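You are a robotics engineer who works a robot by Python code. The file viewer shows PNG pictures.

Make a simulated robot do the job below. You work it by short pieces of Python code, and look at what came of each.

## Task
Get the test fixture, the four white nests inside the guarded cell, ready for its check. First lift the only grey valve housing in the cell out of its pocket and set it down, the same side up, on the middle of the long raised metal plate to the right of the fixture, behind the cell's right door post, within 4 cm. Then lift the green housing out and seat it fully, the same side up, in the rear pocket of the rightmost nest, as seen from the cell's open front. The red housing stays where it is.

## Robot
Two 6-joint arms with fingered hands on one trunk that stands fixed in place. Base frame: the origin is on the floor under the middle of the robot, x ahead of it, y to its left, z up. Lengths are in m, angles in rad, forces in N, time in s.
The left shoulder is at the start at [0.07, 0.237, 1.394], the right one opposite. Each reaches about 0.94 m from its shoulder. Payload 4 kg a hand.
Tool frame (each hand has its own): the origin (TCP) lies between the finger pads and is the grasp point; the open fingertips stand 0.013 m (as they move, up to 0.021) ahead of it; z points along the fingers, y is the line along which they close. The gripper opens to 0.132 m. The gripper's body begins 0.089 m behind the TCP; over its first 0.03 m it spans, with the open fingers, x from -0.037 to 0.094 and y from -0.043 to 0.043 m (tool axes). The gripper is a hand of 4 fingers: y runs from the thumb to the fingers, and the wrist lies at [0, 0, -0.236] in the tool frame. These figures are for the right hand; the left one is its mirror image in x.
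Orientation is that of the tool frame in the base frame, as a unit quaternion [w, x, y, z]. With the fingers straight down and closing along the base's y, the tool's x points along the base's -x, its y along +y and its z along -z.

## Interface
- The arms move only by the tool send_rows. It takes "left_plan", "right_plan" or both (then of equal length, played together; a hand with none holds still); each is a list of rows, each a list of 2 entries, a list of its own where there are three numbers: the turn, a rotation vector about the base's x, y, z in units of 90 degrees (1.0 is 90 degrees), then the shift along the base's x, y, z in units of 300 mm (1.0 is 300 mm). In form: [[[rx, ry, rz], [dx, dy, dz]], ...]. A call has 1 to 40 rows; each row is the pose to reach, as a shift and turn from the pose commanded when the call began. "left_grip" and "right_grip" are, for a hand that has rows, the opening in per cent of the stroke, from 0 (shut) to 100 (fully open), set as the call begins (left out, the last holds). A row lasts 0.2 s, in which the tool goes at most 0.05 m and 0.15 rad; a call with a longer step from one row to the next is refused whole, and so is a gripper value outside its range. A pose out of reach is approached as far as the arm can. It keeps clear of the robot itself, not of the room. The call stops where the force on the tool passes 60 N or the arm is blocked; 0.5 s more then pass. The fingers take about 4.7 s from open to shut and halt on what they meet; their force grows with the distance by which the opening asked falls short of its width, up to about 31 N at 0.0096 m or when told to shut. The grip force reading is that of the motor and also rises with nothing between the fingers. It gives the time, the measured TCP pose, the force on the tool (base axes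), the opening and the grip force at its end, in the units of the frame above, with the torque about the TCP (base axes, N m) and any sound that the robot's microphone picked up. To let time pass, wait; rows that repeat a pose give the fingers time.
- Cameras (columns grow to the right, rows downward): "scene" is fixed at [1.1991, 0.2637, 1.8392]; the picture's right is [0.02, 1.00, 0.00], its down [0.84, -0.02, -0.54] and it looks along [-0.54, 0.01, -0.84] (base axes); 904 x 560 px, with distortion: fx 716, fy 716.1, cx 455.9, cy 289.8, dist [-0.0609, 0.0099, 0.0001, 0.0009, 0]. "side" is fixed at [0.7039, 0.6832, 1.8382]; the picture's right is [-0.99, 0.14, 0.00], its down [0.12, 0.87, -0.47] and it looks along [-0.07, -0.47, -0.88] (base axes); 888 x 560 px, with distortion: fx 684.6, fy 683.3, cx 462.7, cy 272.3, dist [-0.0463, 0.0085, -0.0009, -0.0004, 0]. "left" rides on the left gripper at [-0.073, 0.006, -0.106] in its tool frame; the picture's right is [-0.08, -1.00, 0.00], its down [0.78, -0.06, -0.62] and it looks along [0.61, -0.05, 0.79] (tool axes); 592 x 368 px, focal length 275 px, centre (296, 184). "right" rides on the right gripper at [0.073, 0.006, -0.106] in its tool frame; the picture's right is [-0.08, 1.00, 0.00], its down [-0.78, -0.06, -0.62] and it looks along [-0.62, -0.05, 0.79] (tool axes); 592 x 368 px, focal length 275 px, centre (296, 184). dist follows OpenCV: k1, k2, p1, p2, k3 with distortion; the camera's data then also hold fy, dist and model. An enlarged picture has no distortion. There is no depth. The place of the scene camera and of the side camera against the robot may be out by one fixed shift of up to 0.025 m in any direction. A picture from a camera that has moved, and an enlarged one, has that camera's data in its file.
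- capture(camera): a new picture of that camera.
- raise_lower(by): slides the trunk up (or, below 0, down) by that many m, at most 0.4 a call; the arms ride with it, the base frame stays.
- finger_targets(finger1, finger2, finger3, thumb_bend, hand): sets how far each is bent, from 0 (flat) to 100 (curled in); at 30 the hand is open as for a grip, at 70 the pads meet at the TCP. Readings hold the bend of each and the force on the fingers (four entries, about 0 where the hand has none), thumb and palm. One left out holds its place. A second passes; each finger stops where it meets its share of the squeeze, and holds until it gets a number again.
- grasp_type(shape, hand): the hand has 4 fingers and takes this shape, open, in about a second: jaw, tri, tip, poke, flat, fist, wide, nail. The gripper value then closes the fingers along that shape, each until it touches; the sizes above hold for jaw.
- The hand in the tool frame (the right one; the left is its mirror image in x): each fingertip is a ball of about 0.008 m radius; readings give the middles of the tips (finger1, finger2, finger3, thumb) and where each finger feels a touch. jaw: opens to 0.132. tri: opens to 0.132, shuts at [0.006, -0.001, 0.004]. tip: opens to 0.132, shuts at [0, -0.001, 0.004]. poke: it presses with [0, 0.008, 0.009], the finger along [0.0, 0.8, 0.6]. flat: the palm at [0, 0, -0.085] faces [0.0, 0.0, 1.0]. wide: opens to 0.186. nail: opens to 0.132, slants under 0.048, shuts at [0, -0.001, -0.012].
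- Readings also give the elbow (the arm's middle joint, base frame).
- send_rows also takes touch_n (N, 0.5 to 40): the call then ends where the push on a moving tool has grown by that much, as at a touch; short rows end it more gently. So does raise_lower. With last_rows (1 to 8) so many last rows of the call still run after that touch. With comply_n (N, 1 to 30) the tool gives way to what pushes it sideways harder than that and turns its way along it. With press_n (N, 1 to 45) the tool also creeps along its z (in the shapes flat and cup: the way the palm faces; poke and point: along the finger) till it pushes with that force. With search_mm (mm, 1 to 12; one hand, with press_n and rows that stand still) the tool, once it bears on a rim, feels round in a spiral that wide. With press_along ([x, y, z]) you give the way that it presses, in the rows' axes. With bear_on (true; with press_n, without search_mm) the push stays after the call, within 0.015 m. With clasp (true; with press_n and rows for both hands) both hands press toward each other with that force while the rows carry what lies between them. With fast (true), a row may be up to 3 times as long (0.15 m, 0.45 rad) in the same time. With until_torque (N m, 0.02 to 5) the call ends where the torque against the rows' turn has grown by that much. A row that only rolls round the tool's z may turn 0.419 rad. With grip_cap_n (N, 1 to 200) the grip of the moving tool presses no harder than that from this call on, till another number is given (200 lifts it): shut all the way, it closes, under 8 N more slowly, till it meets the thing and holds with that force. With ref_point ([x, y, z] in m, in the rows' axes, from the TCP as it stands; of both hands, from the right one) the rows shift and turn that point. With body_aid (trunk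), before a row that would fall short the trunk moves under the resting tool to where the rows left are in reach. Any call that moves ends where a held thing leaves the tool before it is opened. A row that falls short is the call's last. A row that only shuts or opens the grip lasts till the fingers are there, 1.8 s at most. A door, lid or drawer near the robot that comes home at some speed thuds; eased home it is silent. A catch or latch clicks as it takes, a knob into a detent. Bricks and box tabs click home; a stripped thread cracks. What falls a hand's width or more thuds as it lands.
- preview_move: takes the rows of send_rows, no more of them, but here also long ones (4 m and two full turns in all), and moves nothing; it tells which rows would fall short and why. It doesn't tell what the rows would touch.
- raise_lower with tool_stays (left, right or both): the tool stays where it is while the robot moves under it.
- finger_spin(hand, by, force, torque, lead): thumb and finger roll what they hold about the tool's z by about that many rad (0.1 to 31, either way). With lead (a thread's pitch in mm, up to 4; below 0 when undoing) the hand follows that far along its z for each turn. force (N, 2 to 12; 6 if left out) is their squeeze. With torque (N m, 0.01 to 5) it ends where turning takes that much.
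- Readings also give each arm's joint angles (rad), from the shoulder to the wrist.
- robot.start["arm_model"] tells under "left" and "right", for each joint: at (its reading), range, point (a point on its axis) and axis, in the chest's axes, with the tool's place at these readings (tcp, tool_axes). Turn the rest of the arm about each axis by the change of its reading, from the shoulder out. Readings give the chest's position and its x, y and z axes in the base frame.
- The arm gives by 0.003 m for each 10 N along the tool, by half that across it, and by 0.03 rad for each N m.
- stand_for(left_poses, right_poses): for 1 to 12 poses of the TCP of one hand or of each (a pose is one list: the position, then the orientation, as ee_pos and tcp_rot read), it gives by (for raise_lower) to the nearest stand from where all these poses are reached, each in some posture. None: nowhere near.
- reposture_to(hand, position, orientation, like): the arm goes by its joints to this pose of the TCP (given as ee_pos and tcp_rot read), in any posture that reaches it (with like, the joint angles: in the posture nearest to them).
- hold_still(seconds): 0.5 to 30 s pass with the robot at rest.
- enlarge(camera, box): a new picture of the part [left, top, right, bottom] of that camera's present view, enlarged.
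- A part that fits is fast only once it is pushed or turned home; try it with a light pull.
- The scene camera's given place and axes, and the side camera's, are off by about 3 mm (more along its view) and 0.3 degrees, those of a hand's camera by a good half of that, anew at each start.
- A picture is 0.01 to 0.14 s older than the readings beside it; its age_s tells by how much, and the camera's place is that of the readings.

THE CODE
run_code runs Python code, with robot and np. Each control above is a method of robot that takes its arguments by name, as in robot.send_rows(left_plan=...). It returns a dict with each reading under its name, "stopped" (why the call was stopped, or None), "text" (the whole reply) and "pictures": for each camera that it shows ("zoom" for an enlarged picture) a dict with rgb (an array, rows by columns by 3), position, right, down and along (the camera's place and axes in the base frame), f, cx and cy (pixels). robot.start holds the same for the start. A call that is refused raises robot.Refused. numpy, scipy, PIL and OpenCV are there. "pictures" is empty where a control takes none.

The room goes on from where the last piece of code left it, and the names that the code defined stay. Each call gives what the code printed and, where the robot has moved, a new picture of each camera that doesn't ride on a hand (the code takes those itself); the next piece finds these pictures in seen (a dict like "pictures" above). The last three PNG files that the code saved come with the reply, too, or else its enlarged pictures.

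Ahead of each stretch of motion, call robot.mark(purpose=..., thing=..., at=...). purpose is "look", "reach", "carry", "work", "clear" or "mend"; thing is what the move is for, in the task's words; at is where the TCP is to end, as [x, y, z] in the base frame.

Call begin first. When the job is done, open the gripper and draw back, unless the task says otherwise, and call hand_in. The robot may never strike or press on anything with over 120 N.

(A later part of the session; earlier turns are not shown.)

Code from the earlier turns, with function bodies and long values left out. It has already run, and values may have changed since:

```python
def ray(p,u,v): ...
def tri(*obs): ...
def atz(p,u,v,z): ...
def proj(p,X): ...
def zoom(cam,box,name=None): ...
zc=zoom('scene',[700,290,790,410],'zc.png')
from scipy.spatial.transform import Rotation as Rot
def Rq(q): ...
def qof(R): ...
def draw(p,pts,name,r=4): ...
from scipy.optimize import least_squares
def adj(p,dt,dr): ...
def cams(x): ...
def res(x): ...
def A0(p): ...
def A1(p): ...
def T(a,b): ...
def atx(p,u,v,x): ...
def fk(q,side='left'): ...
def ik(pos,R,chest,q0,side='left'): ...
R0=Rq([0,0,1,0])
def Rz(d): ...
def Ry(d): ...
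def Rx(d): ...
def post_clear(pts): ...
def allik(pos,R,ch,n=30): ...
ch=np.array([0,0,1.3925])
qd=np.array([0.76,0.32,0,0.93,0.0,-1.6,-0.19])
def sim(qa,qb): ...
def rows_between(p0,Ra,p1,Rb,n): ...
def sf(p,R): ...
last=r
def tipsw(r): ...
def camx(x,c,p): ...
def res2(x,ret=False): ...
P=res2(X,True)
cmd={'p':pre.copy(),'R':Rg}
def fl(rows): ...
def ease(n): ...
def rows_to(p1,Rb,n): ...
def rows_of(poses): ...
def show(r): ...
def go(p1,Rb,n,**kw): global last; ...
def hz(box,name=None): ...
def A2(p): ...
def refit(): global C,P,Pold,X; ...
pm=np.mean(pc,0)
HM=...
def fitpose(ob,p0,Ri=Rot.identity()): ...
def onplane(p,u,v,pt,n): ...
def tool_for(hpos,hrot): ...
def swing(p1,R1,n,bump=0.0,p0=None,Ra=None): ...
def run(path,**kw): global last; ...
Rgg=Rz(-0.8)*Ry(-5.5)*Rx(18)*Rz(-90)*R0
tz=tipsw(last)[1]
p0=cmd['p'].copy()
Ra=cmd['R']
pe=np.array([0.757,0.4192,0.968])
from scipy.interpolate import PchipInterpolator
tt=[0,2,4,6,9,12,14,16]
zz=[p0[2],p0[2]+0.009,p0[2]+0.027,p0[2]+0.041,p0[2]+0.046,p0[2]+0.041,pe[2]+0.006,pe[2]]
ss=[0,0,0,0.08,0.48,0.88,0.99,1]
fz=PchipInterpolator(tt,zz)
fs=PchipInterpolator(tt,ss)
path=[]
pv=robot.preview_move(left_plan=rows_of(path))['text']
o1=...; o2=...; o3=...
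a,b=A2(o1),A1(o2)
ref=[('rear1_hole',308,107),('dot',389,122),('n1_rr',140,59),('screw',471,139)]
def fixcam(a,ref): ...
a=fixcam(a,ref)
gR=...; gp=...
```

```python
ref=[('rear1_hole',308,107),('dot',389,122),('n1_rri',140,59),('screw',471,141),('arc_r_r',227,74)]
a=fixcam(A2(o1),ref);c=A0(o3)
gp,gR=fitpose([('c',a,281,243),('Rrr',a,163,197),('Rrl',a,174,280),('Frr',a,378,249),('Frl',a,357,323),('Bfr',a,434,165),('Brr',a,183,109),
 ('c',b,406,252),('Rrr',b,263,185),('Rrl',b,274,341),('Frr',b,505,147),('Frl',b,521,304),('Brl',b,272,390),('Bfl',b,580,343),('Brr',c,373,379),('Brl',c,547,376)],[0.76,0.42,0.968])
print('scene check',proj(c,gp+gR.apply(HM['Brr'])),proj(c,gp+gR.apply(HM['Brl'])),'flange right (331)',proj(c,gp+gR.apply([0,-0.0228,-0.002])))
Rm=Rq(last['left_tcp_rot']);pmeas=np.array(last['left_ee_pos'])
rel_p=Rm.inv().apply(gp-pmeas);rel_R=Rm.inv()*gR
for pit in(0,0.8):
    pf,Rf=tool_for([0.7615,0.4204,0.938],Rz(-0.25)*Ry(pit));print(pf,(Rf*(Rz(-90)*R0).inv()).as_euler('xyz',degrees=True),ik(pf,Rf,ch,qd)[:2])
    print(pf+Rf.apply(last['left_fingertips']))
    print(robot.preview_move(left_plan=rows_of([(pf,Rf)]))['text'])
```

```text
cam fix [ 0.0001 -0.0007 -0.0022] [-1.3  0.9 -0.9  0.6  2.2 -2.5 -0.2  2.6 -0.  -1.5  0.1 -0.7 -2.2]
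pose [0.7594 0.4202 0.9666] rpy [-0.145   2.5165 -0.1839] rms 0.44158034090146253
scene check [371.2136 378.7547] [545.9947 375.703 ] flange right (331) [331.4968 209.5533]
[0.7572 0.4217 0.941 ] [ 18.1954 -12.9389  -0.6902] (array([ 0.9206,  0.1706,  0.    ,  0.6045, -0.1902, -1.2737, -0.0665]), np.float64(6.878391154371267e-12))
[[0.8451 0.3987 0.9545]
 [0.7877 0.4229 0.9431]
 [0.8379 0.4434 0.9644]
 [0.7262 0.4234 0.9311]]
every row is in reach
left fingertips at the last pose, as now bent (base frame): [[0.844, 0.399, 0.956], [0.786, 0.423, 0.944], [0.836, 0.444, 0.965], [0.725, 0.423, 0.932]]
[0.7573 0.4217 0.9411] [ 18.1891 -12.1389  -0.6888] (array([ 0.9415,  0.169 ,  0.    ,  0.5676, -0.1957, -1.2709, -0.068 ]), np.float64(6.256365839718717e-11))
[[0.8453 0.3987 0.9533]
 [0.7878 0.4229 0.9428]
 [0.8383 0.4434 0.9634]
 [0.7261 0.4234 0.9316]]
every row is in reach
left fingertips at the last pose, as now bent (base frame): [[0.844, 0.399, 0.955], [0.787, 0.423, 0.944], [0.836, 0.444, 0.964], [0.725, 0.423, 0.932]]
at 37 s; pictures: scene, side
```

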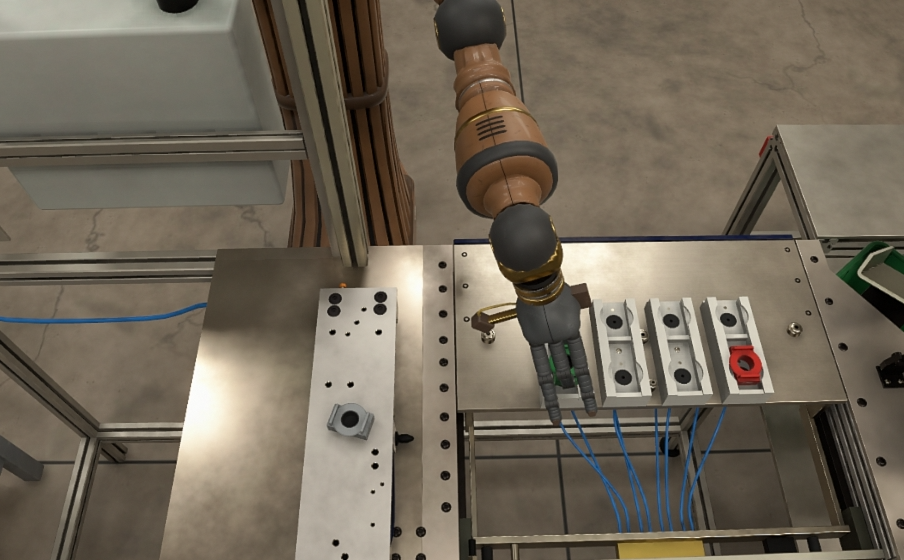

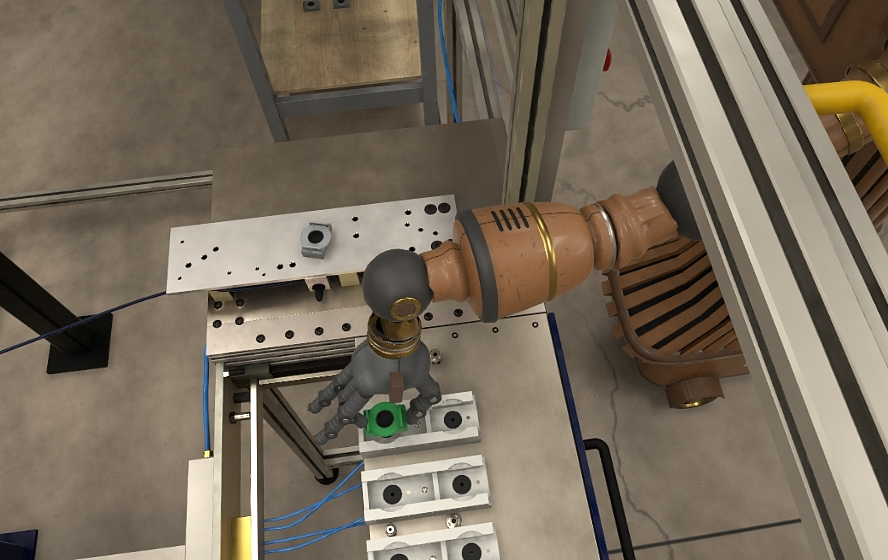

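```python
pf,Rf=tool_for([0.7617,0.4204,0.938],Rz(-0.25)*Ry(1.2));print(pf)
go(pf+[0.0004,-0.0007,0.0185],Rf,3,touch_n=3)
err=np.array(last['left_ee_pos'])-pf;print('err',err)
if not last['stopped'] and abs(err[1])<0.0013 and abs(err[0])<0.0025:
    p0=cmd['p'].copy();cor=np.array([-err[0]*0.8,-err[1]*0.8,0])
    run([(p0+cor-[0,0,d],Rf) for d in(0.003,0.006,0.009,0.0115,0.0135,0.015,0.016,0.017,0.018,0.019,0.020,0.021)],touch_n=4)
o1=hz([190,80,410,220],'o1.png')
o2=zoom('side',[335,390,445,465],'o2.png')
```

```text
[0.7575 0.4217 0.9411]
time: 37.8
left_ee_pos: [0.7562, 0.4217, 0.9599]
left_tcp_rot: [-0.039, 0.687, 0.703, 0.18]
left_force: [0.0, 0.5, 0.2]
left_ft_torque: [-0.01, 0.0, 0.02]
left_grip_width: 0.0462
left_grip_force: 12.3
left_shape: tip
left_bend: [15.0, 57.0, 19.0, 55.0]
left_finger forces: [0.1, 12.0, 0.0, 0.0, 9.9, 0.0]
left_fingertips: [[-0.0229, 0.0889, -0.0006], [0.0, 0.0302, 0.005], [0.0231, 0.0836, 0.0025], [0.0004, -0.0325, 0.003]]
left_touch: [-, [-0.0005, 0.0262, 0.0059], -, [0.0, -0.0271, 0.0043]]
left_joint angles: [0.935, 0.175, 0.0, 0.635, -0.185, -1.342, -0.086]
left_elbow: [0.375, 0.2975, 1.2089]
left joints allow a turn about the tool's z of: [2.793, -2.967]
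trunk travel left (down, up): [-0.877, 0.063]
chest position: [-0.0002, -0.0014, 1.3925]
stopped None
tips [[0.7868 0.423  0.9613]
 [0.7249 0.4233 0.9507]]
err [-0.0013  0.      0.0188]
time: 40.9
left_ee_pos: [0.7577, 0.4222, 0.9418]
left_tcp_rot: [-0.04, 0.687, 0.702, 0.18]
left_force: [0.4, 0.4, 2.2]
left_ft_torque: [0.01, 0.02, -0.03]
left_grip_width: 0.0462
left_grip_force: 11.4
left_shape: tip
left_bend: [15.0, 57.0, 19.0, 55.0]
left_finger forces: [0.0, 13.5, 0.1, 0.0, 12.0, 0.0]
left_fingertips: [[-0.0229, 0.0889, -0.0006], [0.0, 0.0302, 0.005], [0.0231, 0.0836, 0.0025], [0.0004, -0.0325, 0.003]]
left_touch: [-, [-0.0005, 0.0263, 0.0064], -, [-0.0009, -0.0277, 0.0061]]
left_joint angles: [0.958, 0.169, 0.0, 0.539, -0.195, -1.271, -0.07]
left_elbow: [0.3785, 0.2959, 1.2168]
left joints allow a turn about the tool's z of: [2.793, -2.967]
trunk travel left (down, up): [-0.877, 0.063]
chest position: [-0.0007, -0.0015, 1.3924]
stopped in row 12 (left hand): the force on the tool changed by as much as was asked; the commanded pose now lies on the row's line, as far along as the tool got
stopped stopped in row 12 (left hand): the force on the tool changed by as much as was asked; the commanded pose now lies on the row's line, as far along as the tool got
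tips [[0.7883 0.4234 0.9431]
 [0.7264 0.4238 0.9327]]
at 41 s; pictures: scene, side, o1.png, o2.png
```

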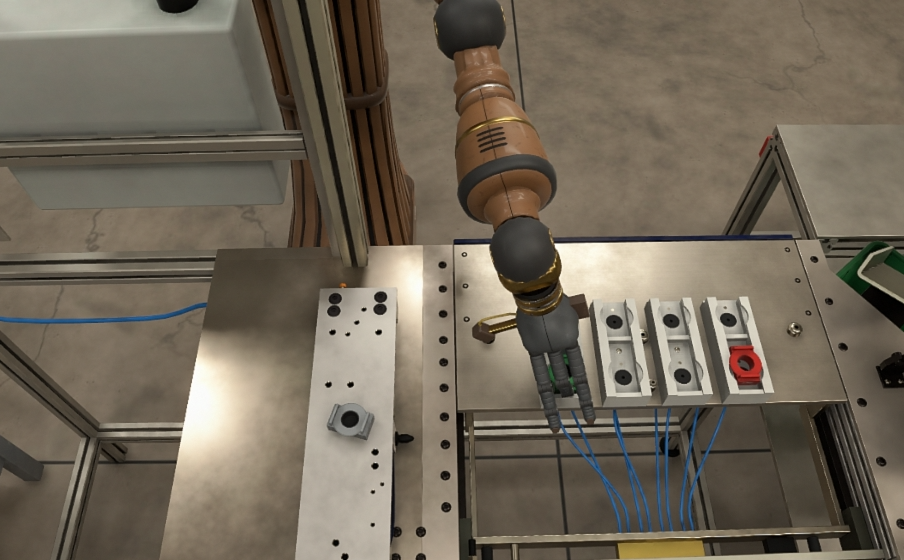

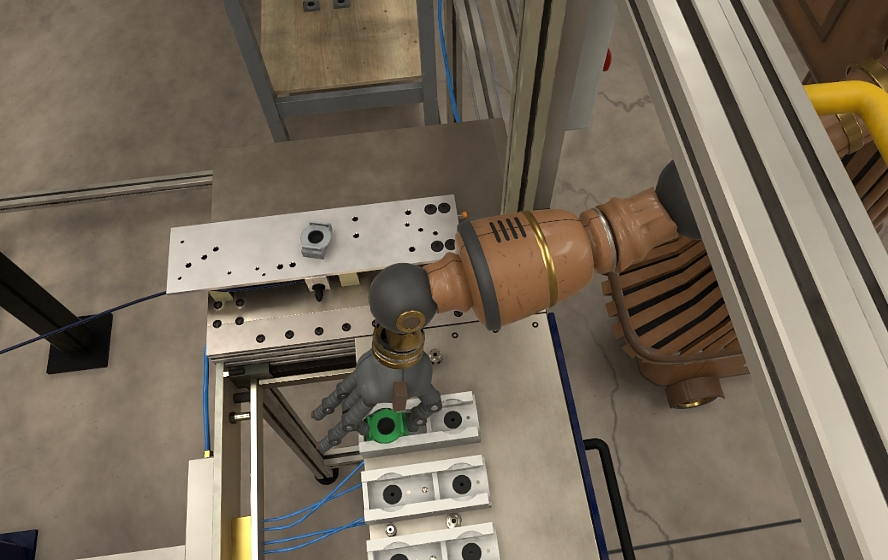

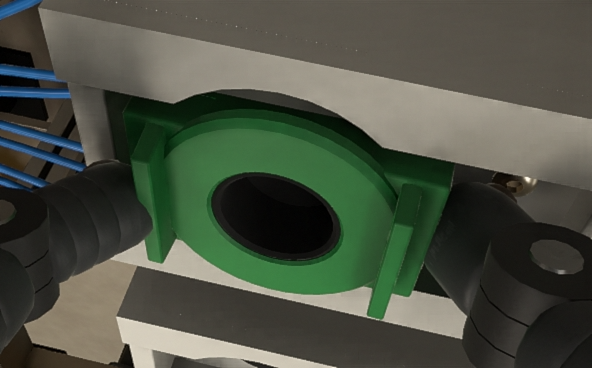

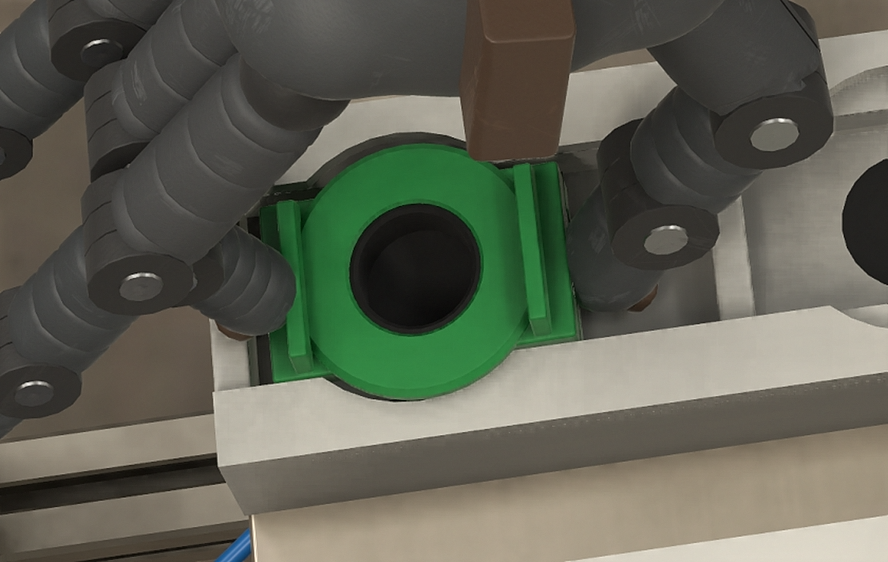

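```python
robot.mark(purpose='clear',thing='green housing',at=[0.62,0.45,1.07])
go(cmd['p'],cmd['R'],1,left_grip=43)
o1=hz([190,80,410,220],'o1.png')
o2=zoom('side',[335,390,445,465],'o2.png')
```

```text
time: 42.0
left_ee_pos: [0.7573, 0.4216, 0.942]
left_tcp_rot: [-0.04, 0.687, 0.702, 0.18]
left_force: [0.8, 0.6, 2.0]
left_mean force: [-0.38, 0.12, 1.8]
left_ft_torque: [0.0, 0.1, -0.03]
left_grip_width: 0.0564
left_grip_force: 0.0
left_shape: tip
left_bend: [12.0, 53.0, 20.0, 52.0]
left_finger forces: [0.0, 0.0, 0.1, 0.0, 2.4, 0.0]
left_fingertips: [[-0.023, 0.0905, -0.003], [0.0, 0.0357, 0.0043], [0.0231, 0.0836, 0.0025], [-0.0001, -0.038, 0.0032]]
left_touch: [-, -, -, [-0.0063, -0.0424, 0.0129]]
left_joint angles: [0.96, 0.169, 0.0, 0.538, -0.195, -1.271, -0.07]
left_elbow: [0.3792, 0.2993, 1.2144]
left joints allow a turn about the tool's z of: [2.793, -2.967]
trunk travel left (down, up): [-0.877, 0.063]
chest position: [-0.0006, -0.0017, 1.3925]
stopped None
tips [[0.7931 0.4226 0.9451]
 [0.7207 0.4229 0.9315]]
at 42 s; pictures: scene, side, o1.png, o2.png
```

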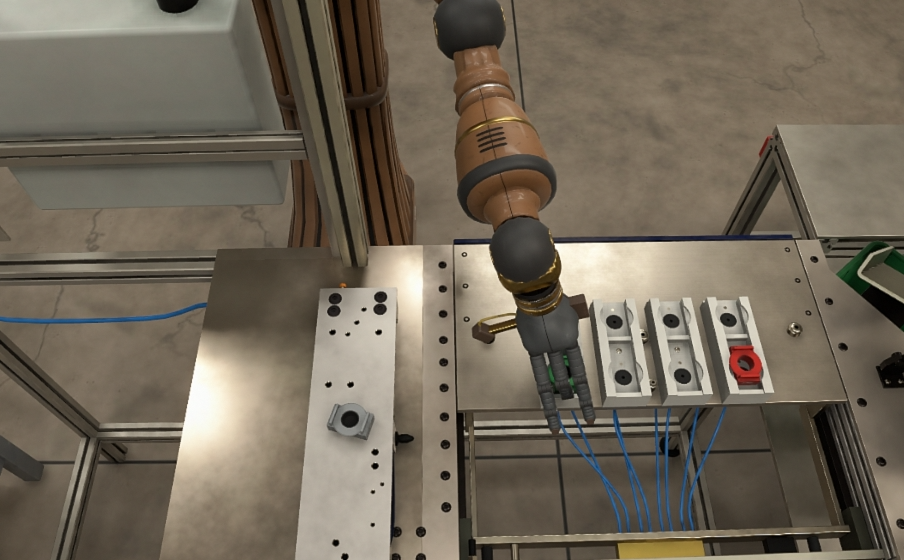

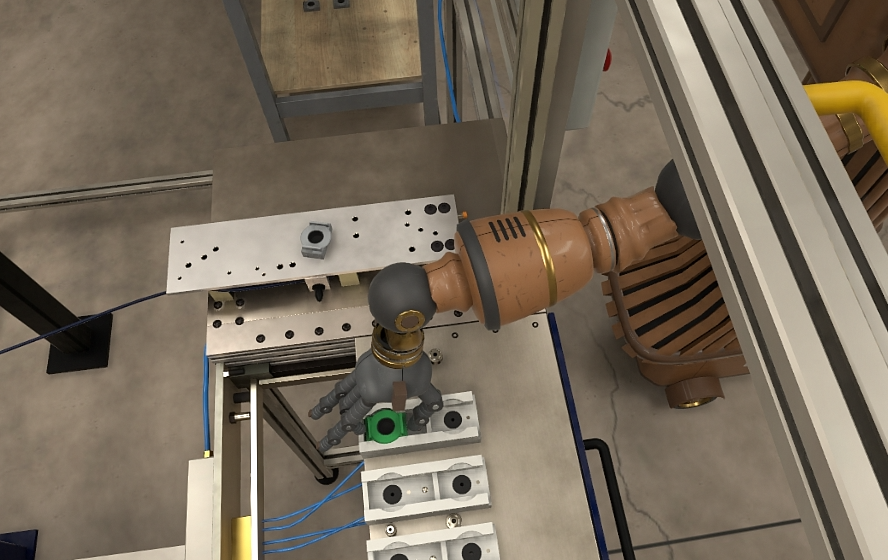

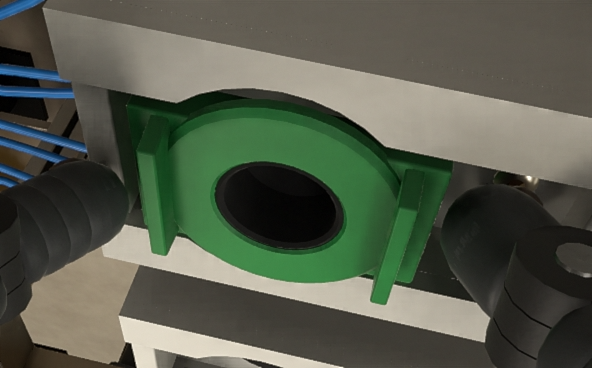

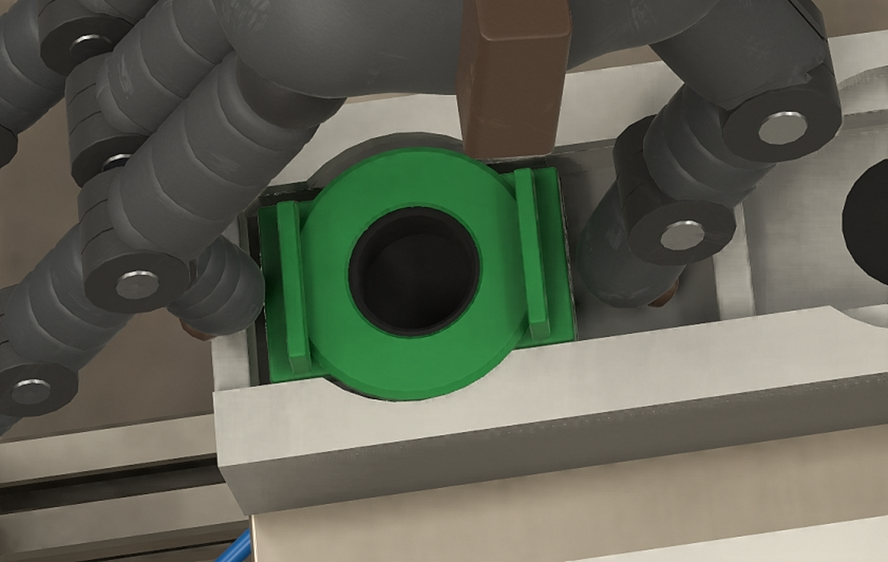

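```python
ref=[('n1_rr',43,9),('n1_rri',61,79),('arc_r_r',179,103),('arc_r_f',386,146)]
a=fixcam(A2(o1),ref);b=A1(o2)
gp,gR=fitpose([('c',a,280,205),('Rrr',a,138,150),('Rrl',a,151,252),('Frr',a,397,205),('Frl',a,370,302),
 ('c',b,414,270),('Rrr',b,276,202),('Rrl',b,290,358),('Frr',b,513,171),('Frl',b,530,323)],[0.76,0.42,0.938])
for k in('Bfr','Bfl','Brr','Brl'):print(k,gp+gR.apply(HM[k]))
print(P['rear1_hole'])
```

```text
cam fix [ 0.0003 -0.002  -0.0016] [ 0.2 -0.5  1.3 -0.1 -2.1  0.3  0.6 -0.   0.3 -2.  -1.6]
pose [0.7609 0.4217 0.9368] rpy [ 0.1116  0.0658 -0.085 ] rms 0.3362988484434889
Bfr [0.734  0.4058 0.9192]
Bfl [0.7341 0.4378 0.9193]
Brr [0.7876 0.4057 0.9192]
Brl [0.7877 0.4377 0.9192]
[0.762  0.4205 0.9202]
at 42 s; pictures: none, as the robot has not moved
```

```python
p0=cmd['p'].copy();Ra=cmd['R'];pe=np.array([0.42,0.47,1.06]);Re=Ry(-48)*Rx(10)*Rz(-90)*R0
rv=(Re*Ra.inv()).as_rotvec()
tt=[0,1,2,3,5,9,13,16]
fz=PchipInterpolator(tt,[p0[2],p0[2]+0.009,p0[2]+0.025,p0[2]+0.043,p0[2]+0.072,p0[2]+0.103,pe[2]-0.003,pe[2]]);fs=PchipInterpolator(tt,[0,0,0,0.01,0.11,0.5,0.89,1])
path=[];q=np.array(last['left_joint angles'])
for t in range(1,17):
    s=float(fs(t));p=p0+(pe-p0)*s;p[2]=fz(t);R=Rot.from_rotvec(rv*s)*Ra;path.append((p,R))
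    q,e,pts=ik(p,R,ch,q);print(p.round(3),q.round(2),round(e,4),pts[3].round(2),round(post_clear(pts),3),'thumb z',round((p+R.apply([0,-0.076,0.004]))[2],3))
pv=robot.preview_move(left_plan=rows_of(path))['text'];print(pv)
if pv.startswith('every row'):
    robot.mark(purpose='clear',thing='green housing',at=[float(v) for v in pe])
    run(path,left_grip=100)
    f1=zoom('scene',[520,280,790,420],'f1.png')
    f2=zoom('scene',[305,385,405,450],'f2.png')
    f3=zoom('side',[270,210,365,270],'f3.png')
```

```text
[0.758 0.422 0.951] [ 0.96  0.17  0.    0.57 -0.19 -1.3  -0.08] 0.0 [0.38 0.3  1.21] 0.17 thumb z 0.932
[0.758 0.422 0.967] [ 0.95  0.17  0.    0.64 -0.19 -1.36 -0.09] 0.0 [0.37 0.3  1.21] 0.171 thumb z 0.948
[0.754 0.423 0.985] [ 0.91  0.18  0.    0.75 -0.17 -1.43 -0.1 ] 0.0 [0.37 0.3  1.2 ] 0.174 thumb z 0.966
[0.742 0.424 1.001] [ 0.84  0.2   0.    0.93 -0.14 -1.51 -0.12] 0.0 [0.35 0.31 1.18] 0.182 thumb z 0.98
[0.721 0.427 1.014] [ 0.74  0.23  0.    1.14 -0.09 -1.58 -0.12] 0.0 [0.33 0.32 1.16] 0.194 thumb z 0.99
[0.694 0.431 1.024] [ 0.63  0.28  0.    1.34 -0.02 -1.63 -0.1 ] 0.0 [0.3  0.33 1.13] 0.21 thumb z 0.996
[0.66  0.436 1.032] [ 0.5   0.35  0.    1.55  0.07 -1.66 -0.05] 0.0 [0.26 0.36 1.11] 0.228 thumb z 1.0
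[0.624 0.441 1.039] [ 0.36  0.45  0.    1.74  0.19 -1.64  0.04] 0.0 [0.21 0.39 1.1 ] 0.241 thumb z 1.003
[0.589 0.446 1.045] [ 0.21  0.58  0.    1.9   0.31 -1.58  0.17] 0.0 [0.16 0.43 1.11] 0.249 thumb z 1.004
[0.553 0.451 1.049] [ 0.04  0.77  0.    2.04  0.43 -1.46  0.35] 0.0 [0.11 0.49 1.14] 0.262 thumb z 1.004
[0.515 0.457 1.052] [-0.22  1.09  0.    2.17  0.51 -1.21  0.67] 0.0 [0.06 0.55 1.22] 0.283 thumb z 1.003
[0.481 0.461 1.055] [-0.56  1.57  0.    2.25  0.36 -0.94  1.28] 0.0123 [0.1  0.6  1.38] 0.296 thumb z 1.002
[0.457 0.465 1.057] [-0.64  1.57  0.    2.3   0.21 -0.99  1.41] 0.032 [0.09 0.6  1.37] 0.294 thumb z 1.001
[0.44  0.467 1.058] [-0.7   1.57  0.    2.33  0.09 -1.02  1.5 ] 0.0443 [0.09 0.6  1.37] 0.296 thumb z 1.001
[0.427 0.469 1.059] [-0.75  1.57  0.    2.35 -0.01 -1.06  1.58] 0.0532 [0.09 0.6  1.37] 0.3 thumb z 1.001
[0.42 0.47 1.06] [-0.79  1.57  0.    2.36 -0.07 -1.08  1.62] 0.0577 [0.09 0.6  1.37] 0.303 thumb z 1.001
left hand would fall short: row 12, 13, 14, 15, 16 (row 12: the arm can't take that pose from this posture; short by 0.016 m and 0.035 rad; the last pose is in reach with the trunk moved by -0.5 m; with body_aid the robot looks for a place from which the rows are in reach)
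left fingertips at the last pose, as now bent (base frame): [[0.481, 0.446, 1.127], [0.448, 0.47, 1.084], [0.474, 0.492, 1.123], [0.397, 0.47, 1.03]]
at 42 s; pictures: scene, side
```

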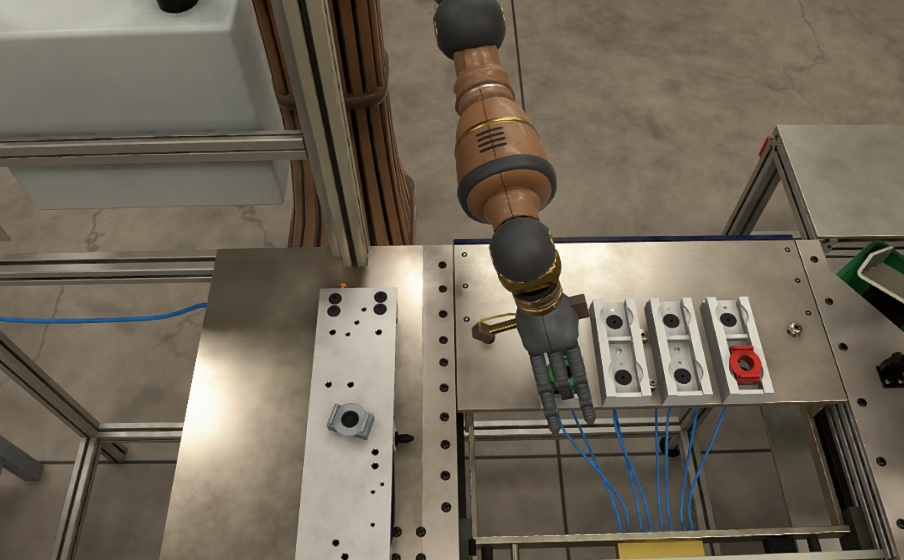

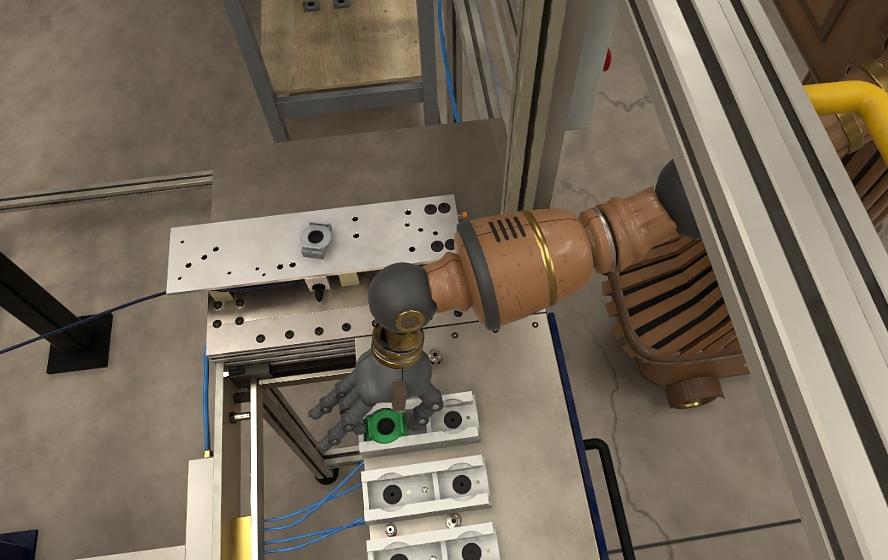

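```python
pe=np.array([0.43,0.375,1.05]);Re=Ry(-45)*Rx(18)*Rz(-90)*R0
rv=(Re*Ra.inv()).as_rotvec()
fz=PchipInterpolator(tt,[p0[2],p0[2]+0.009,p0[2]+0.025,p0[2]+0.043,p0[2]+0.070,p0[2]+0.096,pe[2]-0.002,pe[2]])
path=[];q=np.array(last['left_joint angles']);ok=True
for t in range(1,17):
    s=float(fs(t));p=p0+(pe-p0)*s;p[2]=fz(t);R=Rot.from_rotvec(rv*s)*Ra;path.append((p,R))
    q,e,pts=ik(p,R,ch,q);ok&=e<1e-3 and post_clear(pts)>0.12;print(p.round(3),q.round(2),pts[3].round(2),round(post_clear(pts),3))
pv=robot.preview_move(left_plan=rows_of(path))['text'];print(pv)
if ok and pv.startswith('every row'):
    robot.mark(purpose='clear',thing='green housing',at=[float(v) for v in pe])
    run(path,left_grip=100)
    f1=zoom('scene',[520,280,790,420],'f1.png')
    f2=zoom('side',[350,395,445,462],'f2.png')
    f3=zoom('side',[150,170,560,360],'f3.png')
```

```text
[0.758 0.422 0.951] [ 0.96  0.17  0.    0.57 -0.19 -1.3  -0.08] [0.38 0.3  1.21] 0.17
[0.758 0.422 0.967] [ 0.95  0.17  0.    0.64 -0.19 -1.36 -0.09] [0.37 0.3  1.21] 0.171
[0.754 0.422 0.985] [ 0.92  0.18  0.    0.74 -0.18 -1.43 -0.1 ] [0.37 0.3  1.2 ] 0.173
[0.742 0.42  1.   ] [ 0.84  0.19  0.    0.93 -0.16 -1.51 -0.11] [0.35 0.3  1.18] 0.177
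[0.722 0.417 1.012] [ 0.74  0.2   0.    1.13 -0.13 -1.58 -0.1 ] [0.33 0.31 1.15] 0.183
[0.696 0.413 1.02 ] [ 0.63  0.22  0.    1.34 -0.1  -1.64 -0.09] [0.3  0.32 1.13] 0.188
[0.663 0.409 1.028] [ 0.51  0.25  0.    1.55 -0.06 -1.68 -0.05] [0.27 0.33 1.1 ] 0.192
[0.628 0.404 1.033] [ 0.38  0.29  0.    1.75 -0.02 -1.69  0.01] [0.23 0.34 1.09] 0.191
[0.594 0.399 1.038] [ 0.26  0.33  0.    1.91  0.01 -1.69  0.07] [0.19 0.35 1.07] 0.186
[0.559 0.394 1.041] [ 0.13  0.38  0.    2.07  0.04 -1.66  0.16] [0.14 0.37 1.07] 0.183
[0.523 0.388 1.044] [-0.01  0.45  0.    2.21  0.06 -1.61  0.26] [0.1  0.39 1.07] 0.192
[0.49  0.384 1.047] [-0.15  0.53  0.    2.33  0.06 -1.55  0.38] [0.05 0.42 1.08] 0.21
[0.466 0.38  1.048] [-0.26  0.59  0.    2.4   0.04 -1.49  0.47] [0.02 0.43 1.1 ] 0.226
[0.45  0.378 1.049] [-0.34  0.63  0.    2.45  0.01 -1.45  0.55] [0.   0.45 1.11] 0.239
[0.437 0.376 1.05 ] [-0.4   0.66  0.    2.48 -0.02 -1.41  0.61] [-0.01  0.46  1.12] 0.25
[0.43  0.375 1.05 ] [-0.44  0.68  0.    2.5  -0.04 -1.39  0.64] [-0.02  0.46  1.13] 0.257
every row is in reach
left fingertips at the last pose, as now bent (base frame): [[0.497, 0.351, 1.112], [0.459, 0.376, 1.072], [0.485, 0.397, 1.113], [0.405, 0.375, 1.021]]
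time: 45.6
left_ee_pos: [0.4292, 0.3756, 1.0524]
left_tcp_rot: [0.168, 0.603, 0.685, 0.372]
left_force: [-0.3, -0.4, -0.4]
left_ft_torque: [-0.01, -0.03, 0.01]
left_grip_width: 0.1314
left_grip_force: 0.1
left_shape: tip
left_bend: [2.0, 30.0, 2.0, 30.0]
left_finger forces: [0.1, 0.0, 0.0, 0.0, 0.0, 0.0]
left_fingertips: [[-0.0228, 0.1022, -0.0124], [-0.0001, 0.0739, 0.0055], [0.0232, 0.1007, -0.0106], [-0.0006, -0.0751, 0.0029]]
left_joint angles: [-0.45, 0.691, 0.0, 2.503, -0.044, -1.377, 0.654]
left_elbow: [-0.0208, 0.4675, 1.1318]
left joints allow a turn about the tool's z of: [3.665, -2.269]
trunk travel left (down, up): [-0.877, 0.063]
chest position: [-0.0006, -0.0014, 1.3925]
stopped None
tips [[0.4848 0.3769 1.1014]
 [0.3786 0.3763 0.9968]]
at 46 s; pictures: scene, side, f1.png, f2.png, f3.png
```

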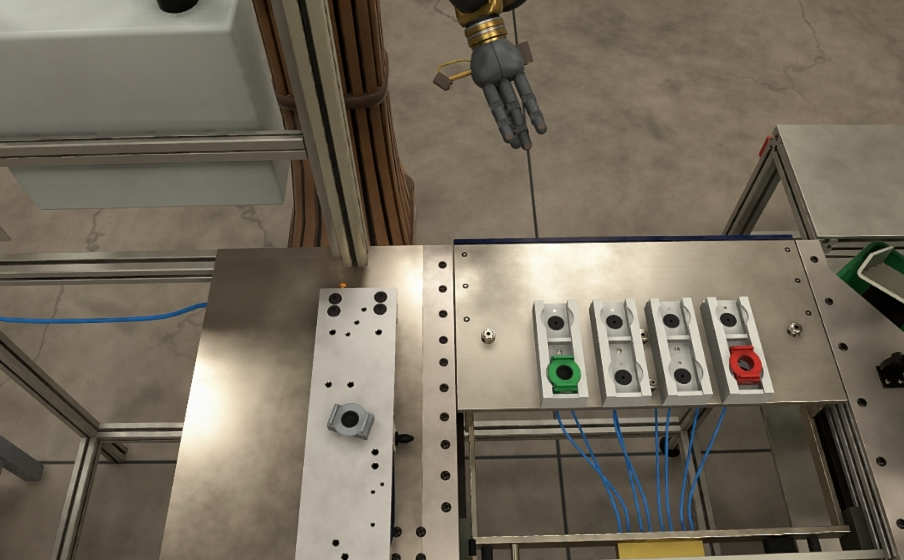

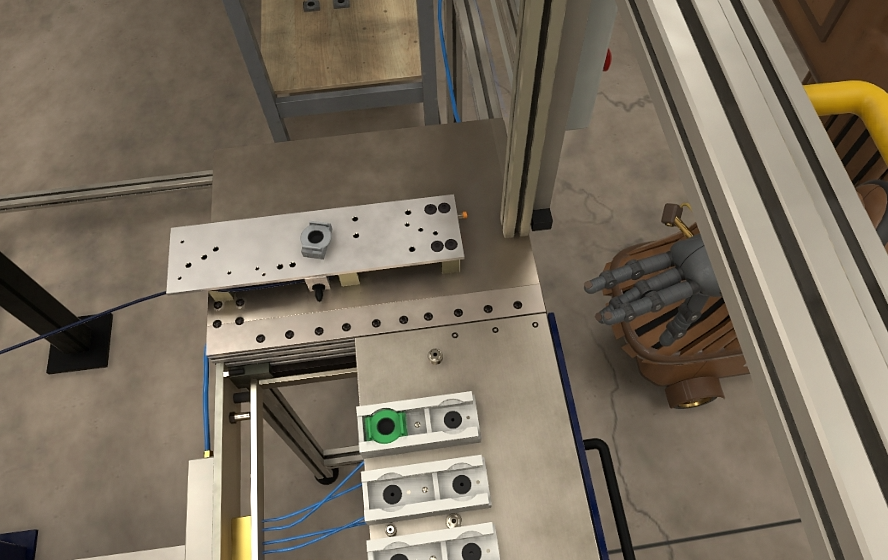

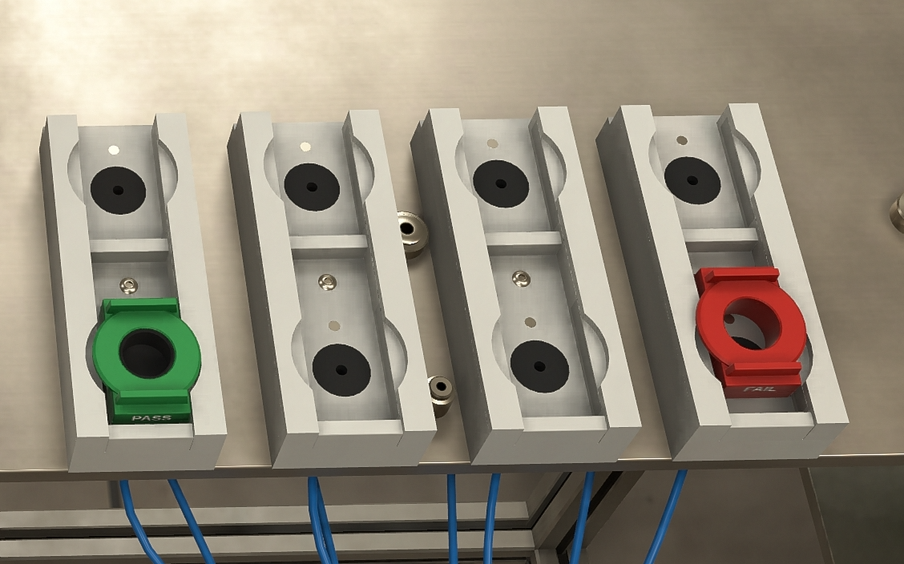

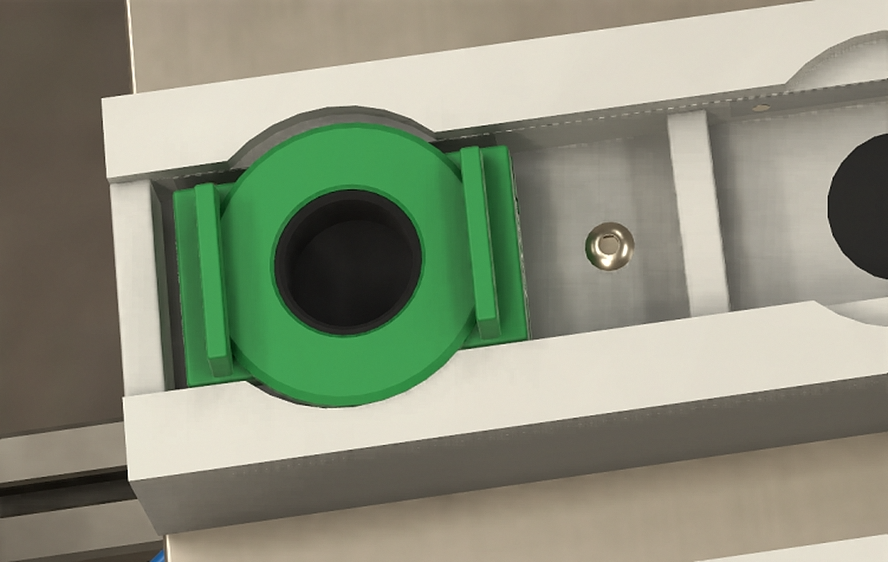

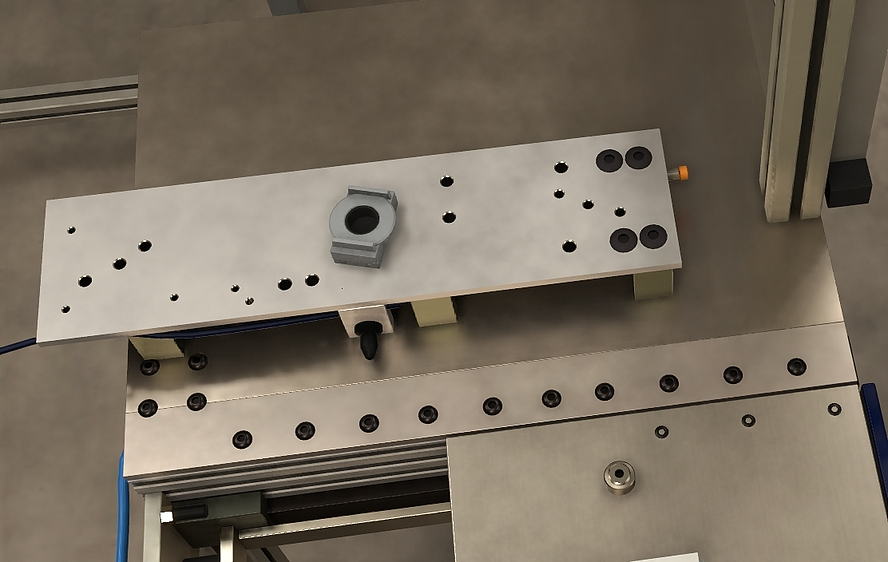

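```python
print('green',T((f1,147,353),(f2,348,262)),'pocket',P['rear1_hole'])
g=T((seen['scene'],350,419),(f3,362.5,219));print('grey',g,'off middle',g[0]-pm)
print('red now',atz(A0(f1),752,324,0.9394),'red before',atz(A0(zc),455,340,0.9394))
```

```text
green (array([0.7608, 0.422 , 0.9376]), 0.05) pocket [0.762  0.4205 0.9202]
grey (array([0.835 , 0.1296, 0.9653]), 0.3) off middle [-0.0044  0.0022  0.0177]
red now [0.754  0.6812 0.9394] red before [0.7536 0.6816 0.9394]
at 46 s; pictures: none, as the robot has not moved
```

Request:
hand_in()

```text
Handed in.
```

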